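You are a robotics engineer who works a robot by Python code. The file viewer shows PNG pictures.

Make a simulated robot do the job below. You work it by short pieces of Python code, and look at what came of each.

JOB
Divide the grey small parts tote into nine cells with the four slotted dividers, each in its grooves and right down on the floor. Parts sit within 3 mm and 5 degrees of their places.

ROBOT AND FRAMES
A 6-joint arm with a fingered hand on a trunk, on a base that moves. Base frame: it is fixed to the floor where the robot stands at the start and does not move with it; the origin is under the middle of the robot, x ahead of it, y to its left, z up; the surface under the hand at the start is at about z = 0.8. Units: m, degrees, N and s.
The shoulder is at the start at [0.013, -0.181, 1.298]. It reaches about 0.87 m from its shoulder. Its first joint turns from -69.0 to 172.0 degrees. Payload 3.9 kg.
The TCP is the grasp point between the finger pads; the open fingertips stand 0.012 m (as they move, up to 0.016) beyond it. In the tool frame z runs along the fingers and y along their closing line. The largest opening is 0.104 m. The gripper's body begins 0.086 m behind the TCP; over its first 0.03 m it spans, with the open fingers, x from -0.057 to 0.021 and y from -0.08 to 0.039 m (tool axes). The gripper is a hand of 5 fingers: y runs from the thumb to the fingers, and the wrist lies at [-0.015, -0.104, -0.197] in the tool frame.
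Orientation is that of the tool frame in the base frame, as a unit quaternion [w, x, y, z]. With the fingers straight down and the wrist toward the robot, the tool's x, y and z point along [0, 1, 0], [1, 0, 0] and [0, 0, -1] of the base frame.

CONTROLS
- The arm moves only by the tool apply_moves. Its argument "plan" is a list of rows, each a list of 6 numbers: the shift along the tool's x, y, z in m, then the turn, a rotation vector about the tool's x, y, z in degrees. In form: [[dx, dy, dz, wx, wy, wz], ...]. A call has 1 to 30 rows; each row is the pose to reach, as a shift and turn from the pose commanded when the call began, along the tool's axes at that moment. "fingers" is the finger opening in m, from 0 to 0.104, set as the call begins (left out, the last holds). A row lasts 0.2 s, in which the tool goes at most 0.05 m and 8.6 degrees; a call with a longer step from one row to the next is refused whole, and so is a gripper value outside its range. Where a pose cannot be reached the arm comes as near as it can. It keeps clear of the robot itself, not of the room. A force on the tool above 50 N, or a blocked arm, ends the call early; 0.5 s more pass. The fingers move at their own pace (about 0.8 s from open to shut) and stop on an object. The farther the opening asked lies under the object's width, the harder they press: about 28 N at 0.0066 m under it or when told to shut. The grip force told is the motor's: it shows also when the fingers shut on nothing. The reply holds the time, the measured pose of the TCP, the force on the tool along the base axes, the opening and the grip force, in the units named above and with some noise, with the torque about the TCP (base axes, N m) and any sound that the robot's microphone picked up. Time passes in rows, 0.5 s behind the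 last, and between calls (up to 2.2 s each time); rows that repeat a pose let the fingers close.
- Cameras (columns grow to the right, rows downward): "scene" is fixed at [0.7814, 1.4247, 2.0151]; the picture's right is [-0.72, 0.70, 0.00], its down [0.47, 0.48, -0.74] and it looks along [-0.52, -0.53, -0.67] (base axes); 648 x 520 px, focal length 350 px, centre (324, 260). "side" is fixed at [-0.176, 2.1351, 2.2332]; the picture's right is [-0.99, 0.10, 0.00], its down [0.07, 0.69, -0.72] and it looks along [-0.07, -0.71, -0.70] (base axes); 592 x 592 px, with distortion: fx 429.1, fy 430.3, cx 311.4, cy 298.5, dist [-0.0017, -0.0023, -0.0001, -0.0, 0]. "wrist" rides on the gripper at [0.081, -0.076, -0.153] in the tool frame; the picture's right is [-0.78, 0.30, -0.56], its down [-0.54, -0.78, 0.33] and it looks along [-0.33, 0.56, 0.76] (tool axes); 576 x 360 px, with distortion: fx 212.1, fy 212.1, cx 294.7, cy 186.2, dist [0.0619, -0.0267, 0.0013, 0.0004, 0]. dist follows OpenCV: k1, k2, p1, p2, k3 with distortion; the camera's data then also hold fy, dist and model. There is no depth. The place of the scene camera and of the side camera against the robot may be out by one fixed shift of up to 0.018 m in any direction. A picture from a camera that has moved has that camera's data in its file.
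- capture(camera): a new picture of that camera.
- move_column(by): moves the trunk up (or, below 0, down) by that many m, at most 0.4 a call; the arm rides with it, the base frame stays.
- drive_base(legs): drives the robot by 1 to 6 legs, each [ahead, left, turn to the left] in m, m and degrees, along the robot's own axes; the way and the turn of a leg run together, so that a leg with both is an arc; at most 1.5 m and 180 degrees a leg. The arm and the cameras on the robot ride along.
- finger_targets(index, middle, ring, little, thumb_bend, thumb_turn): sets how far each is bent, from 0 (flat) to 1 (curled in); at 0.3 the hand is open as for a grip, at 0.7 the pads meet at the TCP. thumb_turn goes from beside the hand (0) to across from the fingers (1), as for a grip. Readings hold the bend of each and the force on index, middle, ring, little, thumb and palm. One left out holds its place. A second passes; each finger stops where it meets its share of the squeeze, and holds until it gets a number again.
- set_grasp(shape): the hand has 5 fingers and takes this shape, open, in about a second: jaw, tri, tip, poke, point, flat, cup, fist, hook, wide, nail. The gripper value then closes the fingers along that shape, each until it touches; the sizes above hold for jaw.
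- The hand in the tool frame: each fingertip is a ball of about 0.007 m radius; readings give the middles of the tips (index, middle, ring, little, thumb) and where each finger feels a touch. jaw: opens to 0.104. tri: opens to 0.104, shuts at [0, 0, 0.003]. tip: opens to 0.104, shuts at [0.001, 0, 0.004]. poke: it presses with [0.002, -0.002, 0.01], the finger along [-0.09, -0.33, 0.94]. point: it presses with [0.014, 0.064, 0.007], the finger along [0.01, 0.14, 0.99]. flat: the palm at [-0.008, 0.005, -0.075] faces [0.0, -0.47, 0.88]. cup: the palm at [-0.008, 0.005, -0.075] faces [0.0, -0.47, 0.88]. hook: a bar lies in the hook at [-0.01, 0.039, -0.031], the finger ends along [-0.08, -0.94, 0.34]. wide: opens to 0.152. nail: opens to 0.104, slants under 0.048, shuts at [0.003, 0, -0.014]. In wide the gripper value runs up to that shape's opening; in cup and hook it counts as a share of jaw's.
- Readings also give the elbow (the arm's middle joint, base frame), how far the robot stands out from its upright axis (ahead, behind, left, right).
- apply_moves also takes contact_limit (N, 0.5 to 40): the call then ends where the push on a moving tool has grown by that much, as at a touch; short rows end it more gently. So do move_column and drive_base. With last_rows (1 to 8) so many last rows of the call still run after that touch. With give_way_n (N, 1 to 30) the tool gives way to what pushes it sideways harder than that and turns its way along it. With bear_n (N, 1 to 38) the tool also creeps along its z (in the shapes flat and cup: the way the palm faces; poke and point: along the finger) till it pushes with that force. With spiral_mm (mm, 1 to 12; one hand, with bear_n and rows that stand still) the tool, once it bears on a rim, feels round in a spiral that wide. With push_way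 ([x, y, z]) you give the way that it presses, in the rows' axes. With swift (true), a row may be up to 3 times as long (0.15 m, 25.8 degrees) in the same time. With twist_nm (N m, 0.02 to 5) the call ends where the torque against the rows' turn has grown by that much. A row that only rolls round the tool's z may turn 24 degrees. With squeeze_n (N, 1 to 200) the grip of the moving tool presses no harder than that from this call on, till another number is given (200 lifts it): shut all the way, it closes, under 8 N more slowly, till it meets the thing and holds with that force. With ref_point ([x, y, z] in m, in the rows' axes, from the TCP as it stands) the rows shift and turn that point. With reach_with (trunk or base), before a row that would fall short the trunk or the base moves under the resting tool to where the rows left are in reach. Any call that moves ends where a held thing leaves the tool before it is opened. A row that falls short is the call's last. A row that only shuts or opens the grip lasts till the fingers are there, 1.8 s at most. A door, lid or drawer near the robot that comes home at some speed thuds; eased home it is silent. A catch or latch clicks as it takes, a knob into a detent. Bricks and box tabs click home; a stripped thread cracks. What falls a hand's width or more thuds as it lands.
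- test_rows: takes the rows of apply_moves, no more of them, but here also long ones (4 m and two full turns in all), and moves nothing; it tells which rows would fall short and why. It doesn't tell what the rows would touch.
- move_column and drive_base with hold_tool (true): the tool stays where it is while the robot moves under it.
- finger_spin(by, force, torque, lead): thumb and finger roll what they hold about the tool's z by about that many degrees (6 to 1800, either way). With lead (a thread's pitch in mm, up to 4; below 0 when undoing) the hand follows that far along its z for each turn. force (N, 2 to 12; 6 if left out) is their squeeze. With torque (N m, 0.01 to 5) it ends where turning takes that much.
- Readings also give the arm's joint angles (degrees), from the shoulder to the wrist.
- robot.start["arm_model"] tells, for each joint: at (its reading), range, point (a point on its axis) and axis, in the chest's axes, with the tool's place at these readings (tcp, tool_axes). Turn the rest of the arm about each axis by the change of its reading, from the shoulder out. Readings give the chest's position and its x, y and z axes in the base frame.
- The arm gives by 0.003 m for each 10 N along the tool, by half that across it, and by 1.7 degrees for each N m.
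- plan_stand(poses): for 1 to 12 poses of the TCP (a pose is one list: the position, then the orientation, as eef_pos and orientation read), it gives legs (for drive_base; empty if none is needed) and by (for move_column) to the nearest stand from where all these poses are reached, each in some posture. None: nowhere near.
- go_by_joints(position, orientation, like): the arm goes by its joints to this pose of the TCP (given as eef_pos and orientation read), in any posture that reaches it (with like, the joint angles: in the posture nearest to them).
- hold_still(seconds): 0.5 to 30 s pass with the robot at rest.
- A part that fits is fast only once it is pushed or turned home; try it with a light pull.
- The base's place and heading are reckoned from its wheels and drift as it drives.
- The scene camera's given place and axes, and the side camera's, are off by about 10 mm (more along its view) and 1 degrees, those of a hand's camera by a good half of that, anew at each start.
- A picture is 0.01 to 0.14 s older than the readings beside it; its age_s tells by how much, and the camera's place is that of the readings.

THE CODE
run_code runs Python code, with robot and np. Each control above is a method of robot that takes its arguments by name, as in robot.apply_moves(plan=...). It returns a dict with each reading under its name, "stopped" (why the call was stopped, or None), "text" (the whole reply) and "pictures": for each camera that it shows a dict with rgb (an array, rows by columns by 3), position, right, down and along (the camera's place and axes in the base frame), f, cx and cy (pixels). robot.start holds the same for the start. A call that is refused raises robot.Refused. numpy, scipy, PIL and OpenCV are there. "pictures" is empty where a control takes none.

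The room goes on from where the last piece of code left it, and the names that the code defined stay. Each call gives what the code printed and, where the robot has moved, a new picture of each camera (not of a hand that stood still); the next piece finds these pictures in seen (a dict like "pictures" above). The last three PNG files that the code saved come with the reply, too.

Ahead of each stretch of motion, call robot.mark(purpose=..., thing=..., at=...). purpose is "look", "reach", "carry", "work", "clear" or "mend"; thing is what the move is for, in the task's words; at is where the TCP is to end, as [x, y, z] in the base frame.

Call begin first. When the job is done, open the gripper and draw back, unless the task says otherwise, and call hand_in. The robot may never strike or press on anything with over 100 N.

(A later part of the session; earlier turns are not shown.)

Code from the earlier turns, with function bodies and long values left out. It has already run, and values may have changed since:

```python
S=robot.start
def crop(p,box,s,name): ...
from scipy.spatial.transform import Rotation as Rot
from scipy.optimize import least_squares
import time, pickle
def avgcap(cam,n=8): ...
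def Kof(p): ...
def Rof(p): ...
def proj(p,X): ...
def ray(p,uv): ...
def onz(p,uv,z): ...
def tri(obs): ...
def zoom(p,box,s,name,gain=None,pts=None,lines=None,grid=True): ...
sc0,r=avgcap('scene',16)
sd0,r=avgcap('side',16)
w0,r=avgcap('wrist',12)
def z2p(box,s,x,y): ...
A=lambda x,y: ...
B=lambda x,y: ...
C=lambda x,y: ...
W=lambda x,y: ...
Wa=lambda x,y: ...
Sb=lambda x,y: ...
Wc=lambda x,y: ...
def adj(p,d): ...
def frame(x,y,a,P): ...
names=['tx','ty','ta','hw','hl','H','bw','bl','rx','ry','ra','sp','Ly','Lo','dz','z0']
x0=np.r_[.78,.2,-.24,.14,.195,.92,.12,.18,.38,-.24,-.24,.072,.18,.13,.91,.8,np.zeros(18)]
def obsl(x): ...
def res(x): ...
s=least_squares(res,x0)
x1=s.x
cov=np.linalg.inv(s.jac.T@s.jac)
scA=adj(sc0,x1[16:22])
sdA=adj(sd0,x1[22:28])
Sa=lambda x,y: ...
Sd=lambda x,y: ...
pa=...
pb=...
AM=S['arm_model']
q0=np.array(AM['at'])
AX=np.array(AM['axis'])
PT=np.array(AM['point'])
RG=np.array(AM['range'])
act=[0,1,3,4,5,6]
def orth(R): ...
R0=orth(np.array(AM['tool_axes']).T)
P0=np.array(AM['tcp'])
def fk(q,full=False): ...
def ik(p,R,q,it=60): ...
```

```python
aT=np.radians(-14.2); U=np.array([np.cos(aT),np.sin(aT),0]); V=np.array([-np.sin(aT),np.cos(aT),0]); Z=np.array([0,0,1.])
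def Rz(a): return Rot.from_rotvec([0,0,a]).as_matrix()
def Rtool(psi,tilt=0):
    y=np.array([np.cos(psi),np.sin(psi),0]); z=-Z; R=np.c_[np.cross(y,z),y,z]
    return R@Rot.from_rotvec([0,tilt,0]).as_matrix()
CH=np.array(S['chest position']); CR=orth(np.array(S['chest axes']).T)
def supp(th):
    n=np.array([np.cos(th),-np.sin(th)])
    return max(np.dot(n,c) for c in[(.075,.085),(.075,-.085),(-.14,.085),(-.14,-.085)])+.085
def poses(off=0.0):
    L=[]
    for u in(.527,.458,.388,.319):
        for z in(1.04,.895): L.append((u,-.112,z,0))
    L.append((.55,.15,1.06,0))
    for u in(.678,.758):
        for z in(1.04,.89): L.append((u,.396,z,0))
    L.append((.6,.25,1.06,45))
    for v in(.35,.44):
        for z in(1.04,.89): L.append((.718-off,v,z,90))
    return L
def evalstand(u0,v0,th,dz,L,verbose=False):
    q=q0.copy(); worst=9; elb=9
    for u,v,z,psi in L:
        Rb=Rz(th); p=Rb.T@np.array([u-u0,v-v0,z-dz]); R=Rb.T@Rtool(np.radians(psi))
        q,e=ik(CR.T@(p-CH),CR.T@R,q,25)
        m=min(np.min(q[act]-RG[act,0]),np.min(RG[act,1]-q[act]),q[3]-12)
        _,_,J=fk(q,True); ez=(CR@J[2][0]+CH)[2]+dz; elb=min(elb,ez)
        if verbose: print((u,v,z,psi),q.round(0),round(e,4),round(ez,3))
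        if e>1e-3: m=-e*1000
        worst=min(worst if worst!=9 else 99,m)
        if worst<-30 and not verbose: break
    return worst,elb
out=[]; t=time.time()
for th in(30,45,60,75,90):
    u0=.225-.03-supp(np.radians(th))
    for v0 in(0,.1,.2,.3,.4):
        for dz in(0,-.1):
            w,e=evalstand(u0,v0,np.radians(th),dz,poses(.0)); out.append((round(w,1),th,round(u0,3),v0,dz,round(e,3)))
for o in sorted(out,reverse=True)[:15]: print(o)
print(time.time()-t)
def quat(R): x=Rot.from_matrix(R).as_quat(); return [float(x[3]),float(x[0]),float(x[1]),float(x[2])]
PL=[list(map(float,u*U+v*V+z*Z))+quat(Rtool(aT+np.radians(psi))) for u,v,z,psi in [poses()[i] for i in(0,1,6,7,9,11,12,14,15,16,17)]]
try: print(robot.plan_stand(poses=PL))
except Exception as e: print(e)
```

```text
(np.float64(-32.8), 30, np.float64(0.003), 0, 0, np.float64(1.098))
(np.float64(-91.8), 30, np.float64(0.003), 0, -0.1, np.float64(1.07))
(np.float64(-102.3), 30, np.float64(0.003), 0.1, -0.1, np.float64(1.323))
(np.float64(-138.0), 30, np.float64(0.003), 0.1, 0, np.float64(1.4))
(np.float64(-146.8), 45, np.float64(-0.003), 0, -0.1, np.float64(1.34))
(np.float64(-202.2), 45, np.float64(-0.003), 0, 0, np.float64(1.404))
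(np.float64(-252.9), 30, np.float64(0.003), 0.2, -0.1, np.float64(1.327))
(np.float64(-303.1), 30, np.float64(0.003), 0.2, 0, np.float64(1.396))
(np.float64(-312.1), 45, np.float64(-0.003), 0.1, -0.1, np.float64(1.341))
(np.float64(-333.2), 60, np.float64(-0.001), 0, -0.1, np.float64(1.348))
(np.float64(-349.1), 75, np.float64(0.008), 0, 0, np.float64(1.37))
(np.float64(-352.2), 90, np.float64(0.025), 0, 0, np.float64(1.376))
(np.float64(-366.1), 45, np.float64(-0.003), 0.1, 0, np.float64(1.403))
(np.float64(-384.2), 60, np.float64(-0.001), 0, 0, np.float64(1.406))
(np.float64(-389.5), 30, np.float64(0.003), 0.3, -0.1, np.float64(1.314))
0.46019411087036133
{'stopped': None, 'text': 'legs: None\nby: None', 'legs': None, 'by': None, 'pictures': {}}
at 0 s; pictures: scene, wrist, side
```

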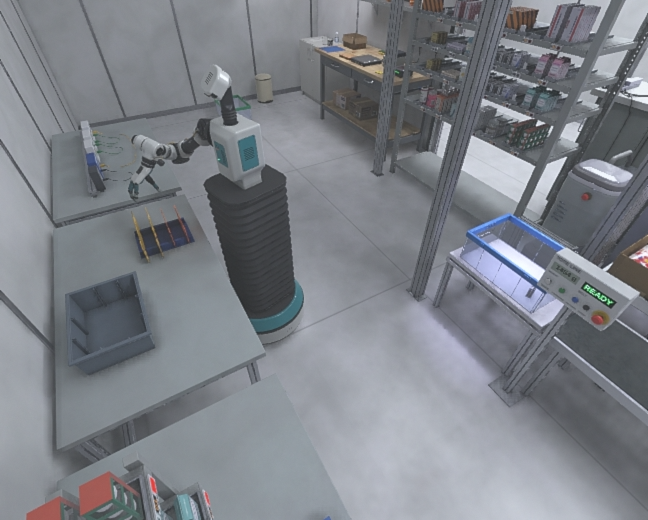

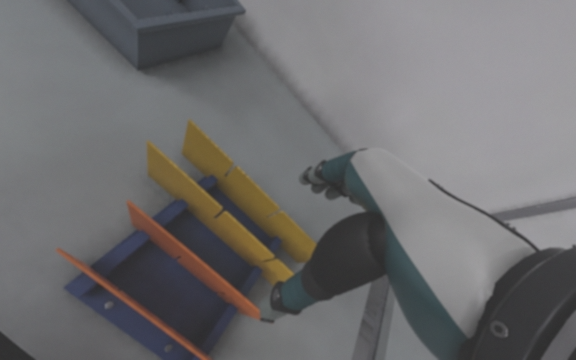

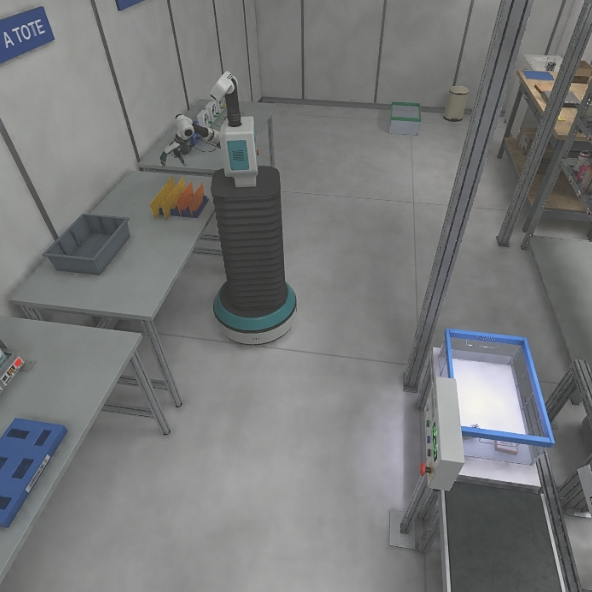

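```python
AXn=AX/np.maximum(np.linalg.norm(AX,axis=1),1e-9)[:,None]
def skew(a): return np.array([[0,-a[2],a[1]],[a[2],0,-a[0]],[-a[1],a[0],0]])
def bfk(Q):
    n=len(Q); R=np.tile(np.eye(3),(n,1,1)); t=np.zeros((n,3)); O=[];A_=[]
    for i in act:
        O.append(R@PT[i]+t); A_.append(R@AXn[i]); K=skew(AXn[i]); th=np.radians(Q[:,i]-q0[i])[:,None,None]
        Ri=np.eye(3)+np.sin(th)*K+(1-np.cos(th))*(K@K)
        t=t+np.einsum('nij,nj->ni',R,PT[i]-Ri@PT[i]); R=R@Ri
    return R@P0+t,R@R0,np.stack(O,1),np.stack(A_,1)
def bik(P,Rs,Q,it=40):
    Q=Q.copy()
    for k in range(it):
        p,R,O,A_=bfk(Q); e=np.c_[P-p,.25*Rot.from_matrix(Rs@R.transpose(0,2,1)).as_rotvec()]
        J=np.concatenate([np.cross(A_,p[:,None]-O),.25*A_],2)
        dq=np.degrees(np.linalg.solve(J@J.transpose(0,2,1)+1e-4*np.eye(6),J@e[:,:,None])[:,:,0])
        dq*=np.minimum(1,20/(np.abs(dq).max(1)+1e-9))[:,None]
        Q[:,act]=np.clip(Q[:,act]+dq,RG[act,0],RG[act,1])
    return Q,np.linalg.norm(e,axis=1),O
def allsol(st,pose,n=60):
    u0,v0,th,dz=st; u,v,z,psi=pose[:4]; tl=pose[4] if len(pose)>4 else 0
    Rb=Rz(np.radians(th)); p=CR.T@(Rb.T@np.array([u-u0,v-v0,z-dz])-CH); R=CR.T@Rb.T@Rtool(np.radians(psi),np.radians(tl))
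    Q=np.random.uniform(RG[:,0],RG[:,1],(n,7)); Q[0]=q0
    Q,e,O=bik(np.tile(p,(n,1)),np.tile(R,(n,1,1)),Q,60)
    ok=Q[e<5e-4]; res=[]
    for q in ok:
        if not any(np.abs(q-r).max()<5 for r in res): res.append(q)
    return [r.round(0).astype(int).tolist() for r in res],e.min()
for st in [(0,0,14.2,0),(0,.2,30,-.1),(0,.2,45,-.1),(0,.1,60,-.1)]:
    print(st)
    for ps in [(.527,-.112,.895,0),(.319,-.112,.895,0),(.319,-.112,1.04,0),(.758,.396,.89,0),(.758,.396,1.04,0),(.718,.44,.89,90),(.718,.44,1.04,90)]:
        s_,e=allsol(st,ps); print('  ',ps,s_,round(e,3))
```

```text
(0, 0, 14.2, 0)
   (0.527, -0.112, 0.895, 0) [[11, -3, 0, 106, -12, -80, 12]] 0.0
   (0.319, -0.112, 0.895, 0) [] 0.047
   (0.319, -0.112, 1.04, 0) [] 0.064
   (0.758, 0.396, 0.89, 0) [] 0.182
   (0.758, 0.396, 1.04, 0) [] 0.175
   (0.718, 0.44, 0.89, 90) [] 0.215
   (0.718, 0.44, 1.04, 90) [] 0.196
(0, 0.2, 30, -0.1)
   (0.527, -0.112, 0.895, 0) [] 0.124
   (0.319, -0.112, 0.895, 0) [] 0.13
   (0.319, -0.112, 1.04, 0) [] 0.174
   (0.758, 0.396, 0.89, 0) [] 0.014
   (0.758, 0.396, 1.04, 0) [] 0.005
   (0.718, 0.44, 0.89, 90) [] 0.049
   (0.718, 0.44, 1.04, 90) [] 0.048
(0, 0.2, 45, -0.1)
   (0.527, -0.112, 0.895, 0) [] 0.198
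   (0.319, -0.112, 0.895, 0) [] 0.221
   (0.319, -0.112, 1.04, 0) [] 0.239
   (0.758, 0.396, 0.89, 0) [[57, 10, 0, 42, -18, -70, 40]] 0.0
   (0.758, 0.396, 1.04, 0) [[69, 10, 0, 47, -17, -86, 33]] 0.0
   (0.718, 0.44, 0.89, 90) [] 0.015
   (0.718, 0.44, 1.04, 90) [] 0.007
(0, 0.1, 60, -0.1)
   (0.527, -0.112, 0.895, 0) [] 0.177
   (0.319, -0.112, 0.895, 0) [] 0.273
   (0.319, -0.112, 1.04, 0) [] 0.177
   (0.758, 0.396, 0.89, 0) [[59, 19, 0, 35, -17, -69, 48]] 0.0
   (0.758, 0.396, 1.04, 0) [[71, 19, 0, 41, -18, -85, 40]] 0.0
   (0.718, 0.44, 0.89, 90) [] 0.019
   (0.718, 0.44, 1.04, 90) [] 0.012
at 0 s; pictures: none, as the robot has not moved
```

```python
def margin(Q):
    m=np.minimum((Q[:,act]-RG[act,0]).min(1),(RG[act,1]-Q[:,act]).min(1))
    return np.minimum.reduce([m,Q[:,3]-25,np.abs(Q[:,5])-15,np.abs(Q[:,1]-90)-5])
def mapst(ST,plist,seed):
    ST=np.array(ST,float); Rb=Rot.from_rotvec(np.c_[0*ST[:,:2],np.radians(ST[:,2])]).as_matrix()
    Q=np.tile(np.array(seed,float),(len(ST),1)); M=np.full(len(ST),99.); EZ=np.full(len(ST),9.); Qs=[]
    for ps in plist:
        u,v,z,psi=ps[:4]; tl=ps[4] if len(ps)>4 else 0
        P=(np.einsum('nji,nj->ni',Rb,np.c_[u-ST[:,0],v-ST[:,1],z-ST[:,3]])-CH)@CR
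        Rs=CR.T@Rb.transpose(0,2,1)@Rtool(np.radians(psi),np.radians(tl))
        Q,e,O=bik(P,Rs,Q,40); m=margin(Q); m[e>5e-4]=-99; M=np.minimum(M,m); Qs.append(Q)
        EZ=np.minimum(EZ,(O[:,2]@CR.T+CH)[:,2]+ST[:,3])
    return M,EZ,np.stack(Qs,1)
seeds={'A':[30,40,0,90,-130,80,-130],'B':[30,20,0,80,10,-70,20]}
tasks={'pickY1':[(.527,-.112,.895,0),(.527,-.112,1.04,0)],'pickO2':[(.319,-.112,.895,0),(.319,-.112,1.04,0)],
'plYfar':[(.758,.396,.89,0),(.758,.396,1.04,0)],'plO+90':[(.718,.44,.89,90),(.718,.44,1.04,90)],'plO-90':[(.718,.35,.89,-90),(.718,.35,1.04,-90)]}
ths=[0,15,30,45,60,75,90]; vs=np.arange(-.5,.61,.1)
for tn,pl in tasks.items():
  for sn,seed in seeds.items():
    ST=[(-.015,v,th,dz) for th in ths for v in vs for dz in(.04,-.03,-.1)]
    M,EZ,Qs=mapst(ST,pl,seed); M=M.reshape(len(ths),len(vs),3).max(2)
    if M.max()<0: print(tn,sn,'none'); continue
    print(tn,sn,' v:',vs.round(1))
    for th,row in zip(ths,M):
        if row.max()>0: print('   th',str(th).rjust(3),' '.join(('%4d'%m if m>0 else '   .') for m in row))
```

```text
pickY1 A  v: [-0.5 -0.4 -0.3 -0.2 -0.1 -0.   0.1  0.2  0.3  0.4  0.5  0.6]
   th  15    .    .    .    .    .    .   16    8    .    .    .    .
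   th  30    .    .    .    .    .   13    .    .    .    .    .    .
   th  45    .    .    .    .    2    .    .    .    .    .    .    .
   th  90    3    .    .    .    .    .    .    .    .    .    .    .
pickY1 B  v: [-0.5 -0.4 -0.3 -0.2 -0.1 -0.   0.1  0.2  0.3  0.4  0.5  0.6]
   th   0    .    .    .    .    .    1   19   23   31   35   22    .
   th  15    .    .    .    .    2   17   20   24    .    .    .    .
   th  30    .    .    .    6   14   16    .    .    .    .    .    .
   th  45    2    6   13   10   11    .    .    .    .    .    .    .
   th  60   17   14    6    9    .    .    .    .    .    .    .    .
   th  75   11    2    .    .    .    .    .    .    .    .    .    .
   th  90    3    .    .    .    .    .    .    .    .    .    .    .
pickO2 A  v: [-0.5 -0.4 -0.3 -0.2 -0.1 -0.   0.1  0.2  0.3  0.4  0.5  0.6]
   th   0    .    .    .    .    .    .    4    .    .    .    .    .
pickO2 B  v: [-0.5 -0.4 -0.3 -0.2 -0.1 -0.   0.1  0.2  0.3  0.4  0.5  0.6]
   th  75    3    2    1    .    .    .    .    .    .    .    .    .
plYfar A  v: [-0.5 -0.4 -0.3 -0.2 -0.1 -0.   0.1  0.2  0.3  0.4  0.5  0.6]
   th  30    .    .    .    .    .    .    .    .    .    .    1    .
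   th  45    .    .    .    .    .    .    .    .    .    6   15    .
   th  60    .    .    .    .    .    .    .    .   13    .    .    .
   th  75    .    .    .    .    .    .    .   10    .    .    .    .
plYfar B  v: [-0.5 -0.4 -0.3 -0.2 -0.1 -0.   0.1  0.2  0.3  0.4  0.5  0.6]
   th  15    .    .    .    .    .    .    .    .    .    .   10   13
   th  30    .    .    .    .    .    .    .    .    6   27   29   30
   th  45    .    .    .    .    .    .    .    8   26   28   32    3
   th  60    .    .    .    .    .    .    .   26   32    .    .    .
   th  75    .    .    .    .    .    .   21   21    .    .    .    .
   th  90    .    .    .    .    .   14    .    .    .    .    .    .
plO+90 A none
plO+90 B  v: [-0.5 -0.4 -0.3 -0.2 -0.1 -0.   0.1  0.2  0.3  0.4  0.5  0.6]
   th  45    .    .    .    .    .    .    .    .    7   11   14    3
   th  60    .    .    .    .    .    .    .   16   24   11    .    .
   th  75    .    .    .    .    .    .    9   12    .    .    .    .
plO-90 A  v: [-0.5 -0.4 -0.3 -0.2 -0.1 -0.   0.1  0.2  0.3  0.4  0.5  0.6]
   th  60    .    .    .    .    .    .    .    .    .    .    7    .
   th  75    .    .    .    .    .    .    .    .    8    .    .    .
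plO-90 B  v: [-0.5 -0.4 -0.3 -0.2 -0.1 -0.   0.1  0.2  0.3  0.4  0.5  0.6]
   th  30    .    .    .    .    .    .    .    .    .    .    .    1
   th  60    .    .    .    .    .    .    .    .    .    .    1    .
at 0 s; pictures: none, as the robot has not moved
```

```python
tasks={'Y1':[(.527,-.10,.895,0),(.527,-.10,1.05,0)],'Y2':[(.458,-.10,.895,0),(.458,-.10,1.05,0)],'O1':[(.388,-.10,.895,0),(.388,-.10,1.05,0)],'O2':[(.319,-.10,.895,0),(.319,-.10,1.05,0)],
'Yf':[(.758,.408,.885,0),(.758,.408,1.05,0)],'Yn':[(.678,.408,.885,0),(.678,.408,1.05,0)],'Ol':[(.703,.44,.885,90),(.703,.44,1.05,90)],'Or':[(.703,.35,.885,90),(.703,.35,1.05,90)]}
ths=np.arange(-30,76,5)
for v0 in(.28,.33,.38):
  for dz in(0,-.05,-.1):
    print('v0',v0,'dz',dz,' '*1,' '.join('%3d'%t for t in ths))
    for tn,pl in tasks.items():
        M,EZ,Qs=mapst([(-.02,v0,th,dz) for th in ths],pl,seeds['B'])
        print('            ',tn,' '.join(('%3d'%m if m>0 else '  .') for m in M),' elbow z',EZ[M.argmax()].round(2))
def colout(z,a=.155,b=.22,w=.165,r=.08):
    P=[]
    for (cx,cy,a0) in[(a-r,w-r,0),(-b+r,w-r,90),(-b+r,-w+r,180),(a-r,-w+r,270)]:
        for t in np.radians(np.arange(a0,a0+91,15)): P.append((cx+r*np.cos(t),cy+r*np.sin(t),z))
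    return np.array(P+P[:1])
circ=lambda r,z:np.array([(r*np.cos(t),r*np.sin(t),z) for t in np.linspace(0,2*np.pi,60)])
tab=np.array([.225*U-.48*V+.798*Z,.225*U+.8*V+.798*Z])
for c,box,n in((scA,(170,140,320,360),'a.png'),(sdA,(180,140,320,360),'b.png')):
    zoom(c,box,5,n,lines=[proj(c,L) for L in(colout(1.06),colout(.8),colout(.35),circ(.284,.15),tab)])
```

```text
.   .   .   .   .   .   .   .   .   .   .   .   .  elbow z 0.99
             O2   .   .   .   9   .   .   .   .   .   .   .   .   .   .   .   .   .   .   .   .   .   .  elbow z 0.95
             Yf   .   .   .   .   .   .   .   .   .   .   .   .   .   .   7  18  25  22  20  21   .   .  elbow z 1.05
             Yn   .   .   .   .   .   .   .   .   .   .   7  12  18  22  18  15  11   9   9  10   .   .  elbow z 1.02
             Ol   .   .   .   .   .   .   .   .   .   .   .   .   .   .   .   .  14  16  20  17   .   .  elbow z 1.08
             Or   .   .   .   .   .   .   .   .   .   .   .   .   .   .   6  12  14  20   9   .   .   .  elbow z 1.08
v0 0.28 dz -0.1   -30 -25 -20 -15 -10  -5   0   5  10  15  20  25  30  35  40  45  50  55  60  65  70  75
             Y1   8  14  14  11   9   8   8  12  22   .   .   .   .   .   .   .   .   .   .   .   .   .  elbow z 1.01
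             Y2   7   5   3   1   1   3  10   .   .   .   .   .   .   .   .   .   .   .   .   .   .   .  elbow z 0.96
             O1   .   .   .   .   0  15   .   .   .   .   .   .   .   .   .   .   .   .   .   .   .   .  elbow z 0.96
             O2   .   .   .   3   .   .   .   .   .   .   .   .   .   .   .   .   .   .   .   .   .   .  elbow z 0.92
             Yf   .   .   .   .   .   .   .   .   .   .   .   .   .   4  16  25  21  18  15  15   .   .  elbow z 1.02
             Yn   .   .   .   .   .   .   .   .   .   3   7  12  18  17  13  10   7   4   3  11   .   .  elbow z 1.0
             Ol   .   .   .   .   .   .   .   .   .   .   .   .   .   .   .  11  11  10  13  19   .   .  elbow z 1.06
             Or   .   .   .   .   .   .   .   .   .   .   .   .   .   .   8   7   8  12  11   .   .   .  elbow z 1.05
v0 0.33 dz 0   -30 -25 -20 -15 -10  -5   0   5  10  15  20  25  30  35  40  45  50  55  60  65  70  75
             Y1  10  20  25  25  24  24  26  32  12   .   .   .   .   .   .   .   .   .   .   .   .   .  elbow z 1.06
             Y2  17  19  17  17  19  24  29   .   .   .   .   .   .   .   .   .   .   .   .   .   .   .  elbow z 1.05
             O1  11  11  12  16  24  15   .   .   .   .   .   .   .   .   .   .   .   .   .   .   .   .  elbow z 1.02
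             O2   6   9  15  16   .   .   .   .   .   .   .   .   .   .   .   .   .   .   .   .   .   .  elbow z 1.02
             Yf   .   .   .   .   .   .   .   .   .   .   .   .   .   .  10  20  28  26  27   4   .   .  elbow z 1.07
             Yn   .   .   .   .   .   .   .   .   .   4  12  17  23  23  20  18  16  16  15   .   .   .  elbow z 1.05
             Ol   .   .   .   .   .   .   .   .   .   .   .   .   .   .   .   .  11  22  21   0   .   .  elbow z 1.12
             Or   .   .   .   .   .   .   .   .   .   .   .   .   .   .   .  12  21  16   .   .   .   .  elbow z 1.13
v0 0.33 dz -0.05   -30 -25 -20 -15 -10  -5   0   5  10  15  20  25  30  35  40  45  50  55  60  65  70  75
             Y1  14  20  21  19  18  17  19  26   6   .   .   .   .   .   .   .   .   .   .   .   .   .  elbow z 1.02
             Y2  15  13  11  11  12  17  27   .   .   .   .   .   .   .   .   .   .   .   .   .   .   .  elbow z 1.02
             O1   5   4   5   9  18   4   .   .   .   .   .   .   .   .   .   .   .   .   .   .   .   .  elbow z 0.98
             O2   .   2   9  15   .   .   .   .   .   .   .   .   .   .   .   .   .   .   .   .   .   .  elbow z 0.99
             Yf   .   .   .   .   .   .   .   .   .   .   .   .   .  11  21  25  22  21  21   .   .   .  elbow z 1.04
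             Yn   .   .   .   .   .   .   .   .   2   6  11  17  21  18  15  12   9  10   6   .   .   .  elbow z 1.02
             Ol   .   .   .   .   .   .   .   .   .   .   .   .   .   .   .  13  14  17  20   .   .   .  elbow z 1.09
             Or   .   .   .   .   .   .   .   .   .   .   .   .   .   .  10  11  16  15   .   .   .   .  elbow z 1.08
v0 0.33 dz -0.1   -30 -25 -20 -15 -10  -5   0   5  10  15  20  25  30  35  40  45  50  55  60  65  70  75
             Y1  14  20  17  14  12  12  13  18  10   .   .   .   .   .   .   .   .   .   .   .   .   .  elbow z 1.02
             Y2  10   8   6   5   6  10  21   .   .   .   .   .   .   .   .   .   .   .   .   .   .   .  elbow z 0.99
             O1   0   .   .   2  10   .   .   .   .   .   .   .   .   .   .   .   .   .   .   .   .   .  elbow z 0.95
             O2   .   .   2  15   .   .   .   .   .   .   .   .   .   .   .   .   .   .   .   .   .   .  elbow z 0.97
             Yf   .   .   .   .   .   .   .   .   .   .   .   .   8  19  25  21  18  16  15   2   .   .  elbow z 1.02
             Yn   .   .   .   .   .   .   .   .   2   7  11  17  17  13  10   6   4   3   .   .   .   .  elbow z 0.99
             Ol   .   .   .   .   .   .   .   .   .   .   .   .   .   .  10   9   8  11  17   9   .   .  elbow z 1.06
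             Or   .   .   .   .   .   .   .   .   .   .   .   .   .   7   5   6   9  16   .   .   .   .  elbow z 1.07
v0 0.38 dz 0   -30 -25 -20 -15 -10  -5   0   5  10  15  20  25  30  35  40  45  50  55  60  65  70  75
             Y1   .   2  17  27  27  27  30  30   3   .   .   .   .   .   .   .   .   .   .   .   .   .  elbow z 1.06
             Y2  23  22  21  21  23  29  22   .   .   .   .   .   .   .   .   .   .   .   .   .   .   .  elbow z 1.05
             O1  15  15  17  22  32   .   .   .   .   .   .   .   .   .   .   .   .   .   .   .   .   .  elbow z 1.04
             O2  11  15  23  23   .   .   .   .   .   .   .   .   .   .   .   .   .   .   .   .   .   .  elbow z 1.05
             Yf   .   .   .   .   .   .   .   .   .   .   .   .   .  11  21  29  27  28  11   .   .   .  elbow z 1.07
             Yn   .   .   .   .   .   .   .   .   6  11  16  22  24  21  18  17  18  16   .   .   .   .  elbow z 1.04
             Ol   .   .   .   .   .   .   .   .   .   .   .   .   .   .   .   5  19  24   7   .   .   .  elbow z 1.12
             Or   .   .   .   .   .   .   .   .   .   .   .   .   .   .   .  14  21   3   .   .   .   .  elbow z 1.13
v0 0.38 dz -0.05   -30 -25 -20 -15 -10  -5   0   5  10  15  20  25  30  35  40  45  50  55  60  65  70  75
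             Y1   .  16  25  23  21  21  23  29   .   .   .   .   .   .   .   .   .   .   .   .   .   .  elbow z 1.04
             Y2  19  17  15  15  17  22  19   .   .   .   .   .   .   .   .   .   .   .   .   .   .   .  elbow z 1.01
             O1   9   9  10  15  25   .   .   .   .   .   .   .   .   .   .   .   .   .   .   .   .   .  elbow z 1.01
             O2   4   8  16  19   .   .   .   .   .   .   .   .   .   .   .   .   .   .   .   .   .   .  elbow z 1.02
             Yf   .   .   .   .   .   .   .   .   .   .   .   .  12  22  26  23  21  22   .   .   .   .  elbow z 1.04
             Yn   .   .   .   .   .   .   .   1   6  11  16  21  18  15  12  10  11   6   .   .   .   .  elbow z 1.01
             Ol   .   .   .   .   .   .   .   .   .   .   .   .   .   .   8  11  14  21   5   .   .   .  elbow z 1.09
             Or   .   .   .   .   .   .   .   .   .   .   .   .   .   .   8  11  19   1   .   .   .   .  elbow z 1.1
v0 0.38 dz -0.1   -30 -25 -20 -15 -10  -5   0   5  10  15  20  25  30  35  40  45  50  55  60  65  70  75
             Y1  11  23  21  18  16  15  17  22   .   .   .   .   .   .   .   .   .   .   .   .   .   .  elbow z 1.05
             Y2  14  12  10   9  10  15  21   .   .   .   .   .   .   .   .   .   .   .   .   .   .   .  elbow z 1.02
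             O1   4   3   4   8  17   .   .   .   .   .   .   .   .   .   .   .   .   .   .   .   .   .  elbow z 0.98
             O2   .   2   9  20   .   .   .   .   .   .   .   .   .   .   .   .   .   .   .   .   .   .  elbow z 1.01
             Yf   .   .   .   .   .   .   .   .   .   .   .   8  19  25  22  18  16  16   .   .   .   .  elbow z 1.02
             Yn   .   .   .   .   .   .   .   1   6  11  16  17  13  10   7   5   4   .   .   .   .   .  elbow z 0.98
             Ol   .   .   .   .   .   .   .   .   .   .   .   .   .   3   7   6   8  13   8   .   .   .  elbow z 1.05
             Or   .   .   .   .   .   .   .   .   .   .   .   .   .   4   3   5  11   4   .   .   .   .  elbow z 1.06
at 0 s; pictures: a.png, b.png
```

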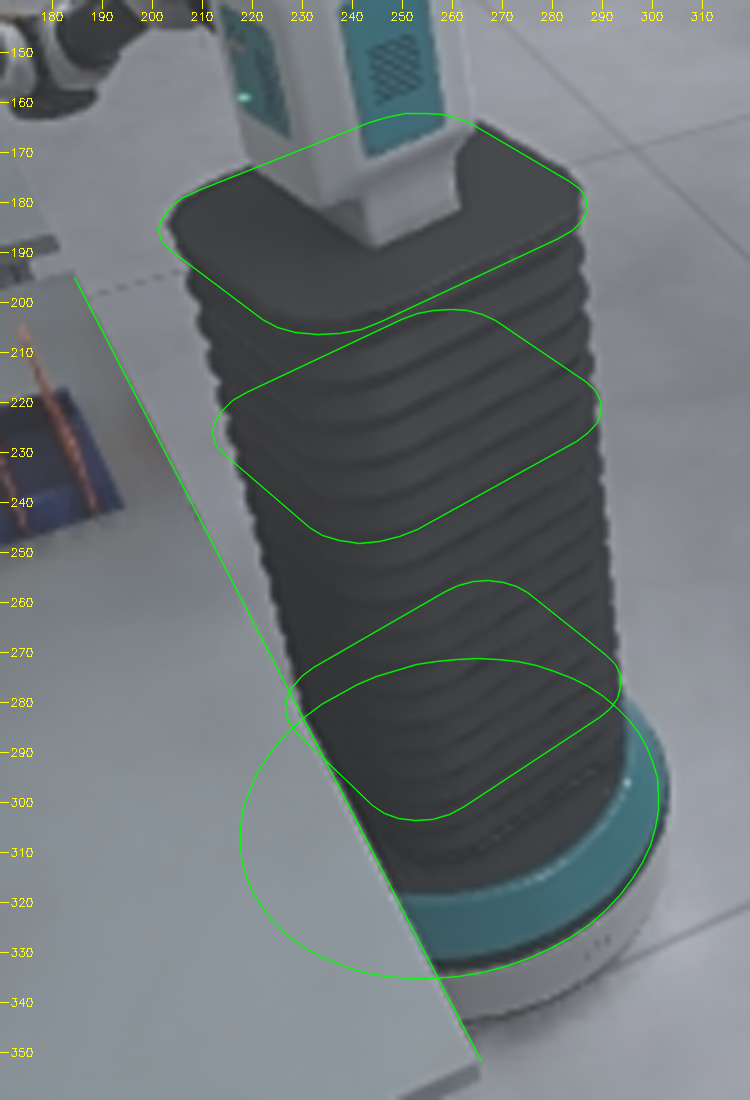

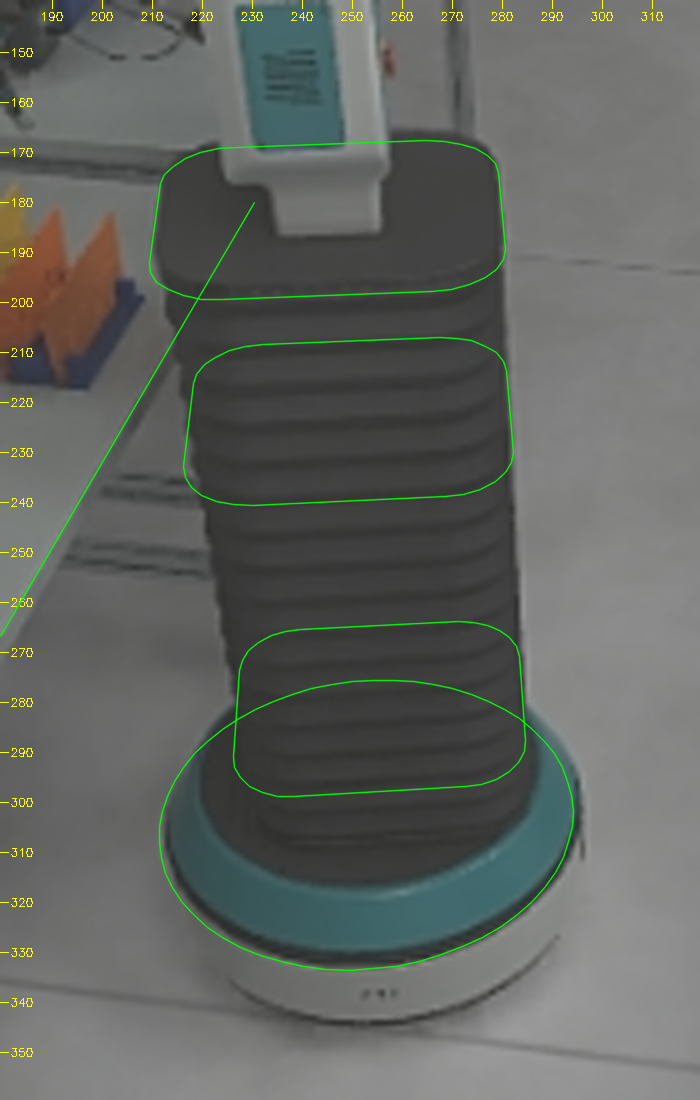

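```python
LOG=[]; VIEWS={}
def note(r,full=False):
    global last
    last=r; LOG.append({k:v for k,v in r.items() if k!='pictures'})
    ks=['time_s','eef_pos','orientation','wrist_force','wrist_torque','opening','finger_force','finger forces','joint angles','robot x, y, heading','stopped']
    print(r['text'] if full else {k:r.get(k) for k in ks})
def pose_of(r):
    o=r['orientation']; return np.array(r['eef_pos']),Rot.from_quat([o[1],o[2],o[3],o[0]]).as_matrix()
def view(name,n=10):
    p,r=avgcap('wrist',n); p['rd']={k:v for k,v in last.items() if k!='pictures'}; VIEWS[name]=p; return p
last=S; w0['rd']={k:v for k,v in S.items() if k!='pictures'}; VIEWS['start']=w0
def leg_to(x,y,hd):
    bx,by,bh=last['robot x, y, heading']; d=Rz(-np.radians(bh))[:2,:2]@np.array([x-bx,y-by]); t=np.radians(hd-bh)
    Vm=np.eye(2) if abs(t)<1e-6 else np.array([[np.sin(t),-(1-np.cos(t))],[1-np.cos(t),np.sin(t)]])/t
    a=np.linalg.solve(Vm,d); return [float(a[0]),float(a[1]),float(hd-bh)]
ST0=(-.02*U+.36*V)[:2]
gY1=.527*U-.10*V+.895*Z
robot.mark(purpose='reach',thing='first yellow divider',at=gY1.round(3).tolist())
lg=leg_to(*ST0,-14.2); print(lg,ST0)
note(robot.drive_base(legs=[lg]),True)
p=view('s1'); zoom(p,(0,0,576,360),2,'a.png',gain=1)
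```

```text
[0.024422802271673122, 0.3596350380208778, -14.1] [0.06892175 0.35390647]
time_s: 2.8
eef_pos: [0.3856, 0.0371, 1.0655]
orientation: [-0.001, 0.786, 0.618, 0.001]
wrist_force: [-0.3, -1.2, 0.2]
wrist_torque: [0.0, -0.03, 0.03]
opening: 0.1037
finger_force: 0.0
shape: jaw
bend: [0.3, 0.3, 0.3, 0.3, 0.3, 0.97]
finger forces: [0.0, 0.0, 0.0, 0.1, 0.0, 0.1]
fingertips: [[0.0058, 0.0584, 0.0034], [-0.011, 0.0583, 0.0034], [-0.0281, 0.0594, -0.0001], [-0.0432, 0.0568, -0.0178], [0.0, -0.0592, 0.0018]]
joint angles: [16.9, 51.7, 0.0, 131.5, -132.4, 96.8, -148.5]
elbow: [0.0572, -0.0937, 1.1107]
trunk travel left (down, up): [-0.4, 0.057]
robot x, y, heading: [0.0719, 0.3617, -13.5]
stands out: [0.46, 0.284, 0.284, 0.524]
chest position: [0.0421, 0.3614, 1.2968]
chest axes: [[0.9714, -0.2372, -0.0101], [0.2372, 0.9715, 0.0023], [0.0093, -0.0046, 0.9999]]
at 3 s; pictures: scene, wrist, side, a.png
```

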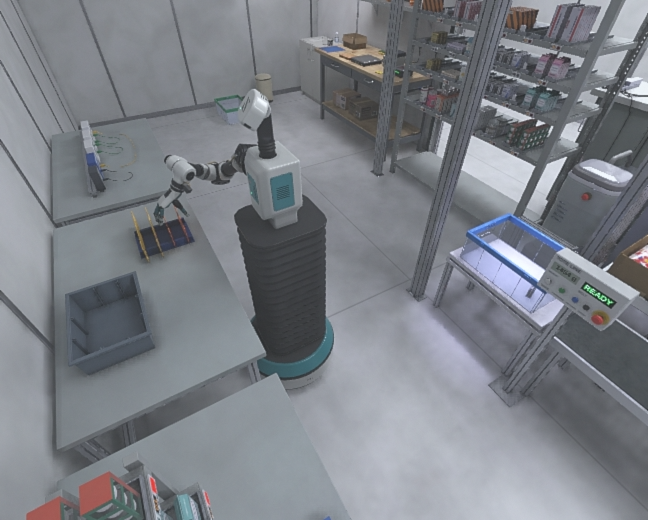

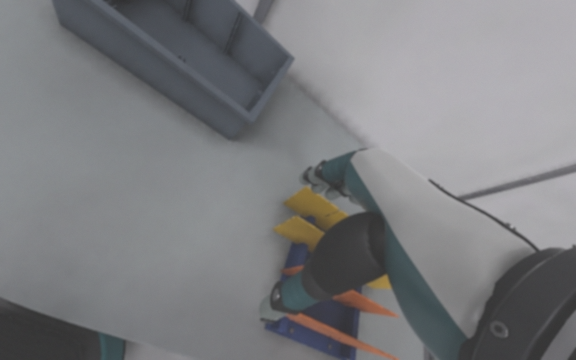

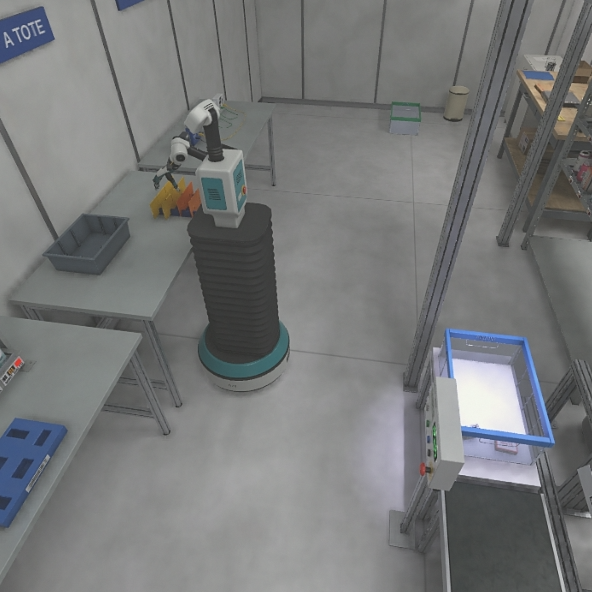

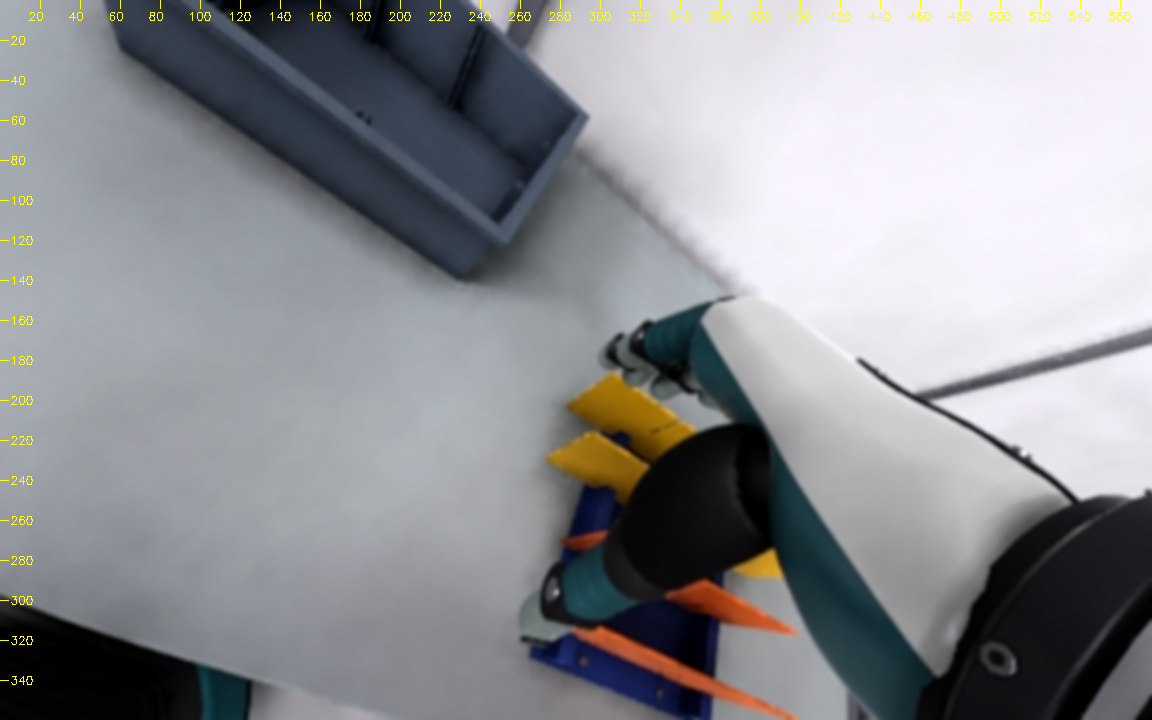

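```python
def chest(r): return np.array(r['chest position']),orth(np.array(r['chest axes']).T)
def ikw(p,R,seed,r=None):
    c,Rc=chest(r or last); return ik(Rc.T@(p-c),Rc.T@R,seed,80)
pre=.527*U-.10*V+1.04*Z; Rp=Rtool(aT)
qB,e=ikw(pre,Rp,seeds['B']); print(qB.round(1),e)
qA=np.array(last['joint angles']); c,Rc=chest(last)
for t in np.linspace(0,1,11):
    p,R,J=fk(qA+(qB-qA)*t,True); p=Rc@p+c; R=Rc@R
    print(round(t,1),np.round([p@U,p@V,p[2]],3),R[:,2].round(2),'cam z',(p+R@[.081,-.076,-.153])[2].round(3),'elbow',(Rc@J[2][0]+c).round(2))
for sd in (seeds['A'],qA):
    print(ikw(pre,Rp,sd))
```

```text
[ 32.2  41.1   0.   89.1  41.  -83.9  -0.2] 3.7064817538208804e-08
0.0 [0.365 0.135 1.068] [ 0. -0. -1.] cam z 1.221 elbow [ 0.06 -0.09  1.11]
0.1 [0.38  0.218 1.124] [ 0.17  0.49 -0.86] cam z 1.293 elbow [ 0.07 -0.09  1.11]
0.2 [0.389 0.265 1.221] [ 0.25  0.87 -0.43] cam z 1.362 elbow [ 0.08 -0.09  1.11]
0.3 [0.403 0.253 1.336] [0.27 0.95 0.17] cam z 1.403 elbow [ 0.08 -0.09  1.1 ]
0.4 [0.431 0.178 1.432] [0.28 0.64 0.71] cam z 1.398 elbow [ 0.09 -0.08  1.1 ]
0.5 [0.473 0.061 1.474] [0.3  0.07 0.95] cam z 1.352 elbow [ 0.1  -0.08  1.1 ]
0.6 [ 0.521 -0.061  1.446] [ 0.33 -0.53  0.78] cam z 1.286 elbow [ 0.11 -0.08  1.1 ]
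0.7 [ 0.559 -0.151  1.357] [ 0.34 -0.9   0.27] cam z 1.227 elbow [ 0.11 -0.08  1.1 ]
0.8 [ 0.576 -0.186  1.235] [ 0.31 -0.88 -0.35] cam z 1.194 elbow [ 0.12 -0.07  1.1 ]
0.9 [ 0.564 -0.162  1.12 ] [ 0.19 -0.52 -0.83] cam z 1.187 elbow [ 0.13 -0.07  1.1 ]
1.0 [ 0.527 -0.1    1.04 ] [-0. -0. -1.] cam z 1.193 elbow [ 0.14 -0.07  1.1 ]
(array([  35.01193104,   51.26154245,    0.        ,   69.22350736,
       -126.36590596,   74.65903602, -172.        ]), np.float64(0.10679511612791567))
(array([  35.01193104,   51.26154245,    0.        ,   69.22350736,
       -126.36590596,   74.65903602, -172.        ]), np.float64(0.1067951161279156))
at 3 s; pictures: none, as the robot has not moved
```

```python
try:
    note(robot.go_by_joints(position=pre.tolist(),orientation=quat(Rp),like=qB.tolist()),True)
    p=view('s2'); zoom(p,(0,0,576,360),2,'a.png',gain=1)
except robot.Refused as e: print('refused',e)
```

```text
time_s: 9.6
eef_pos: [0.4884, -0.2285, 1.0382]
orientation: [0.001, 0.79, 0.613, -0.002]
wrist_force: [-0.1, 0.3, -0.3]
wrist_torque: [-0.02, 0.02, -0.01]
opening: 0.1037
finger_force: 0.1
shape: jaw
bend: [0.3, 0.3, 0.3, 0.3, 0.3, 0.97]
finger forces: [0.1, 0.1, 0.0, 0.0, 0.0, 0.0]
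fingertips: [[0.0058, 0.0584, 0.0034], [-0.011, 0.0583, 0.0034], [-0.0281, 0.0594, -0.0001], [-0.0432, 0.0568, -0.0178], [0.0, -0.0592, 0.0018]]
joint angles: [32.2, 40.5, 0.0, 89.8, 40.0, -84.4, 0.2]
elbow: [0.1401, -0.0709, 1.0987]
trunk travel left (down, up): [-0.4, 0.057]
robot x, y, heading: [0.0719, 0.3616, -13.5]
stands out: [0.622, 0.284, 0.284, 0.532]
chest position: [0.0431, 0.3585, 1.2966]
chest axes: [[0.9714, -0.2372, -0.0109], [0.2372, 0.9714, 0.0036], [0.0097, -0.0061, 0.9999]]
at 10 s; pictures: scene, wrist, side, a.png
```

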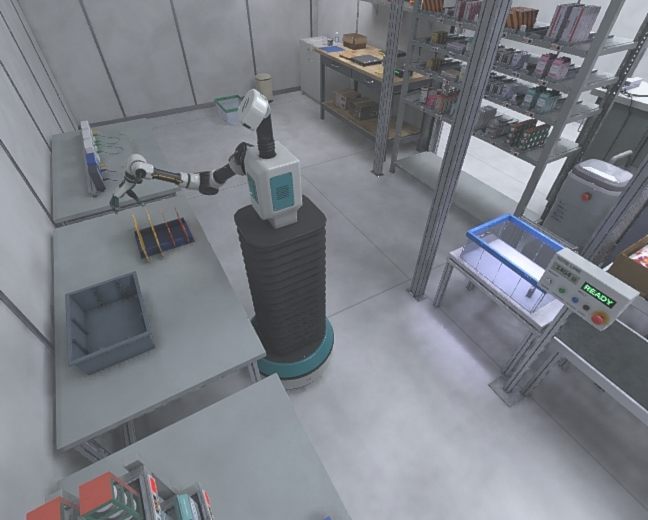

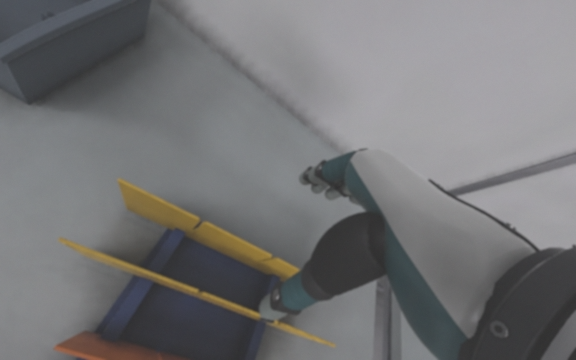

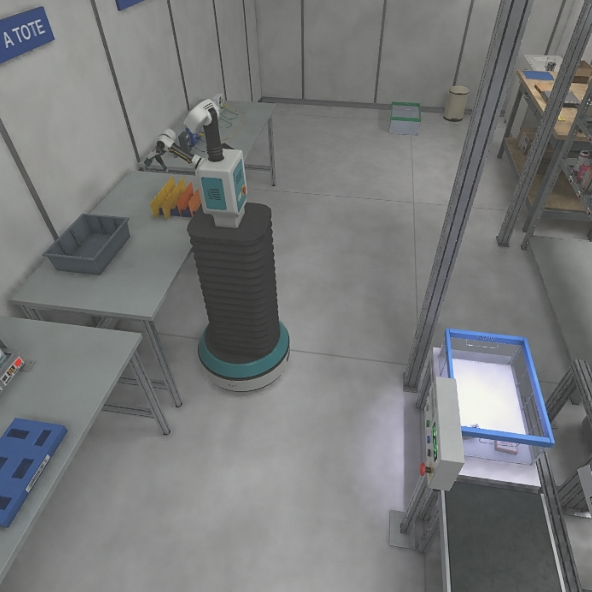

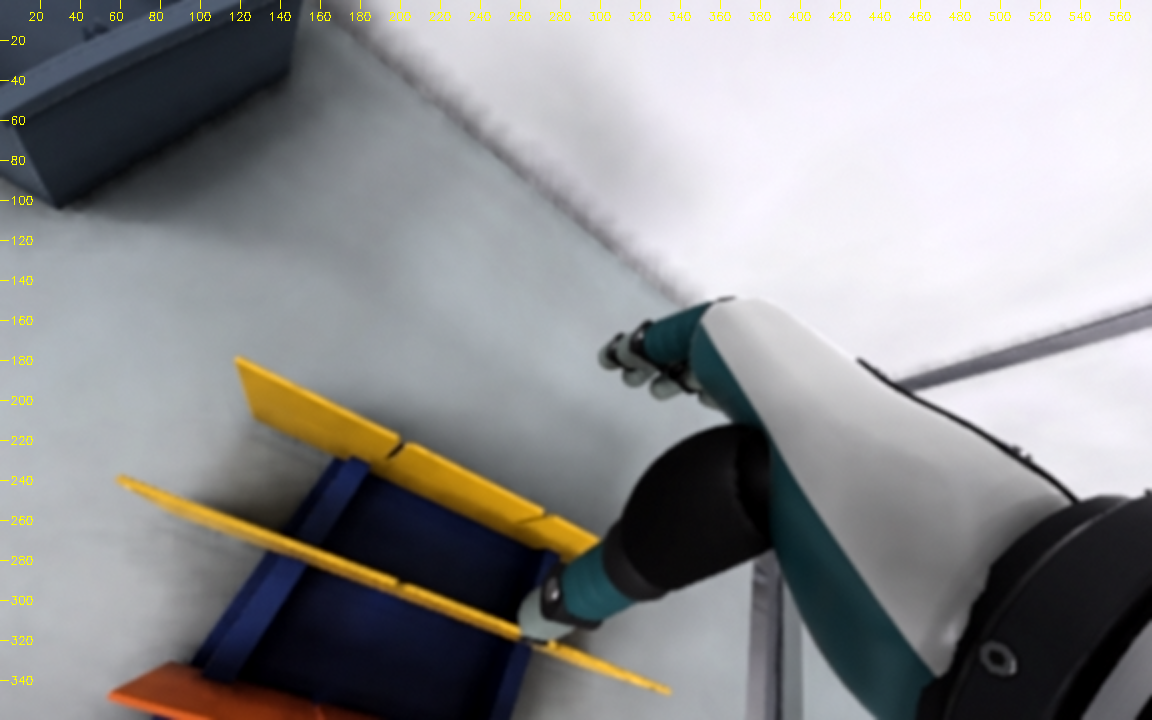

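```python
pickle.dump(VIEWS,open('views.pkl','wb'))
zoom(VIEWS['s1'],(130,0,310,150),6,'a.png',gain=1)
p=VIEWS['s2']; tp,tR=pose_of(last)
tips=np.array(last['fingertips'])@tR.T+tp
def ball(p,X,r=.007):
    d=X-p['position']; d/=np.linalg.norm(d); a=np.cross(d,[0,1,.3]); a/=np.linalg.norm(a); b=np.cross(d,a)
    return proj(p,[X+r*(np.cos(t)*a+np.sin(t)*b) for t in np.linspace(0,2*np.pi,30)])
zoom(p,(240,140,370,340),5,'b.png',gain=1,lines=[ball(p,X) for X in tips])
zoom(p,(45,165,245,300),6,'c.png',gain=1)
for n,p in VIEWS.items():
    tp,tR=pose_of(p['rd']); print(n,(tR.T@(p['position']-tp)).round(4),(Rof(p)@tR).round(4).tolist())
```

```text
start [ 0.0815 -0.0777 -0.1519] [[-0.7754, 0.2967, -0.5575], [-0.5354, -0.7769, 0.3312], [-0.3349, 0.5552, 0.7613]]
s1 [ 0.0816 -0.0767 -0.1517] [[-0.7759, 0.2931, -0.5587], [-0.5335, -0.7775, 0.333], [-0.3368, 0.5564, 0.7596]]
s2 [ 0.0813 -0.0787 -0.1523] [[-0.7771, 0.296, -0.5554], [-0.5349, -0.7756, 0.3352], [-0.3315, 0.5576, 0.7611]]
at 10 s; pictures: a.png, b.png, c.png
```

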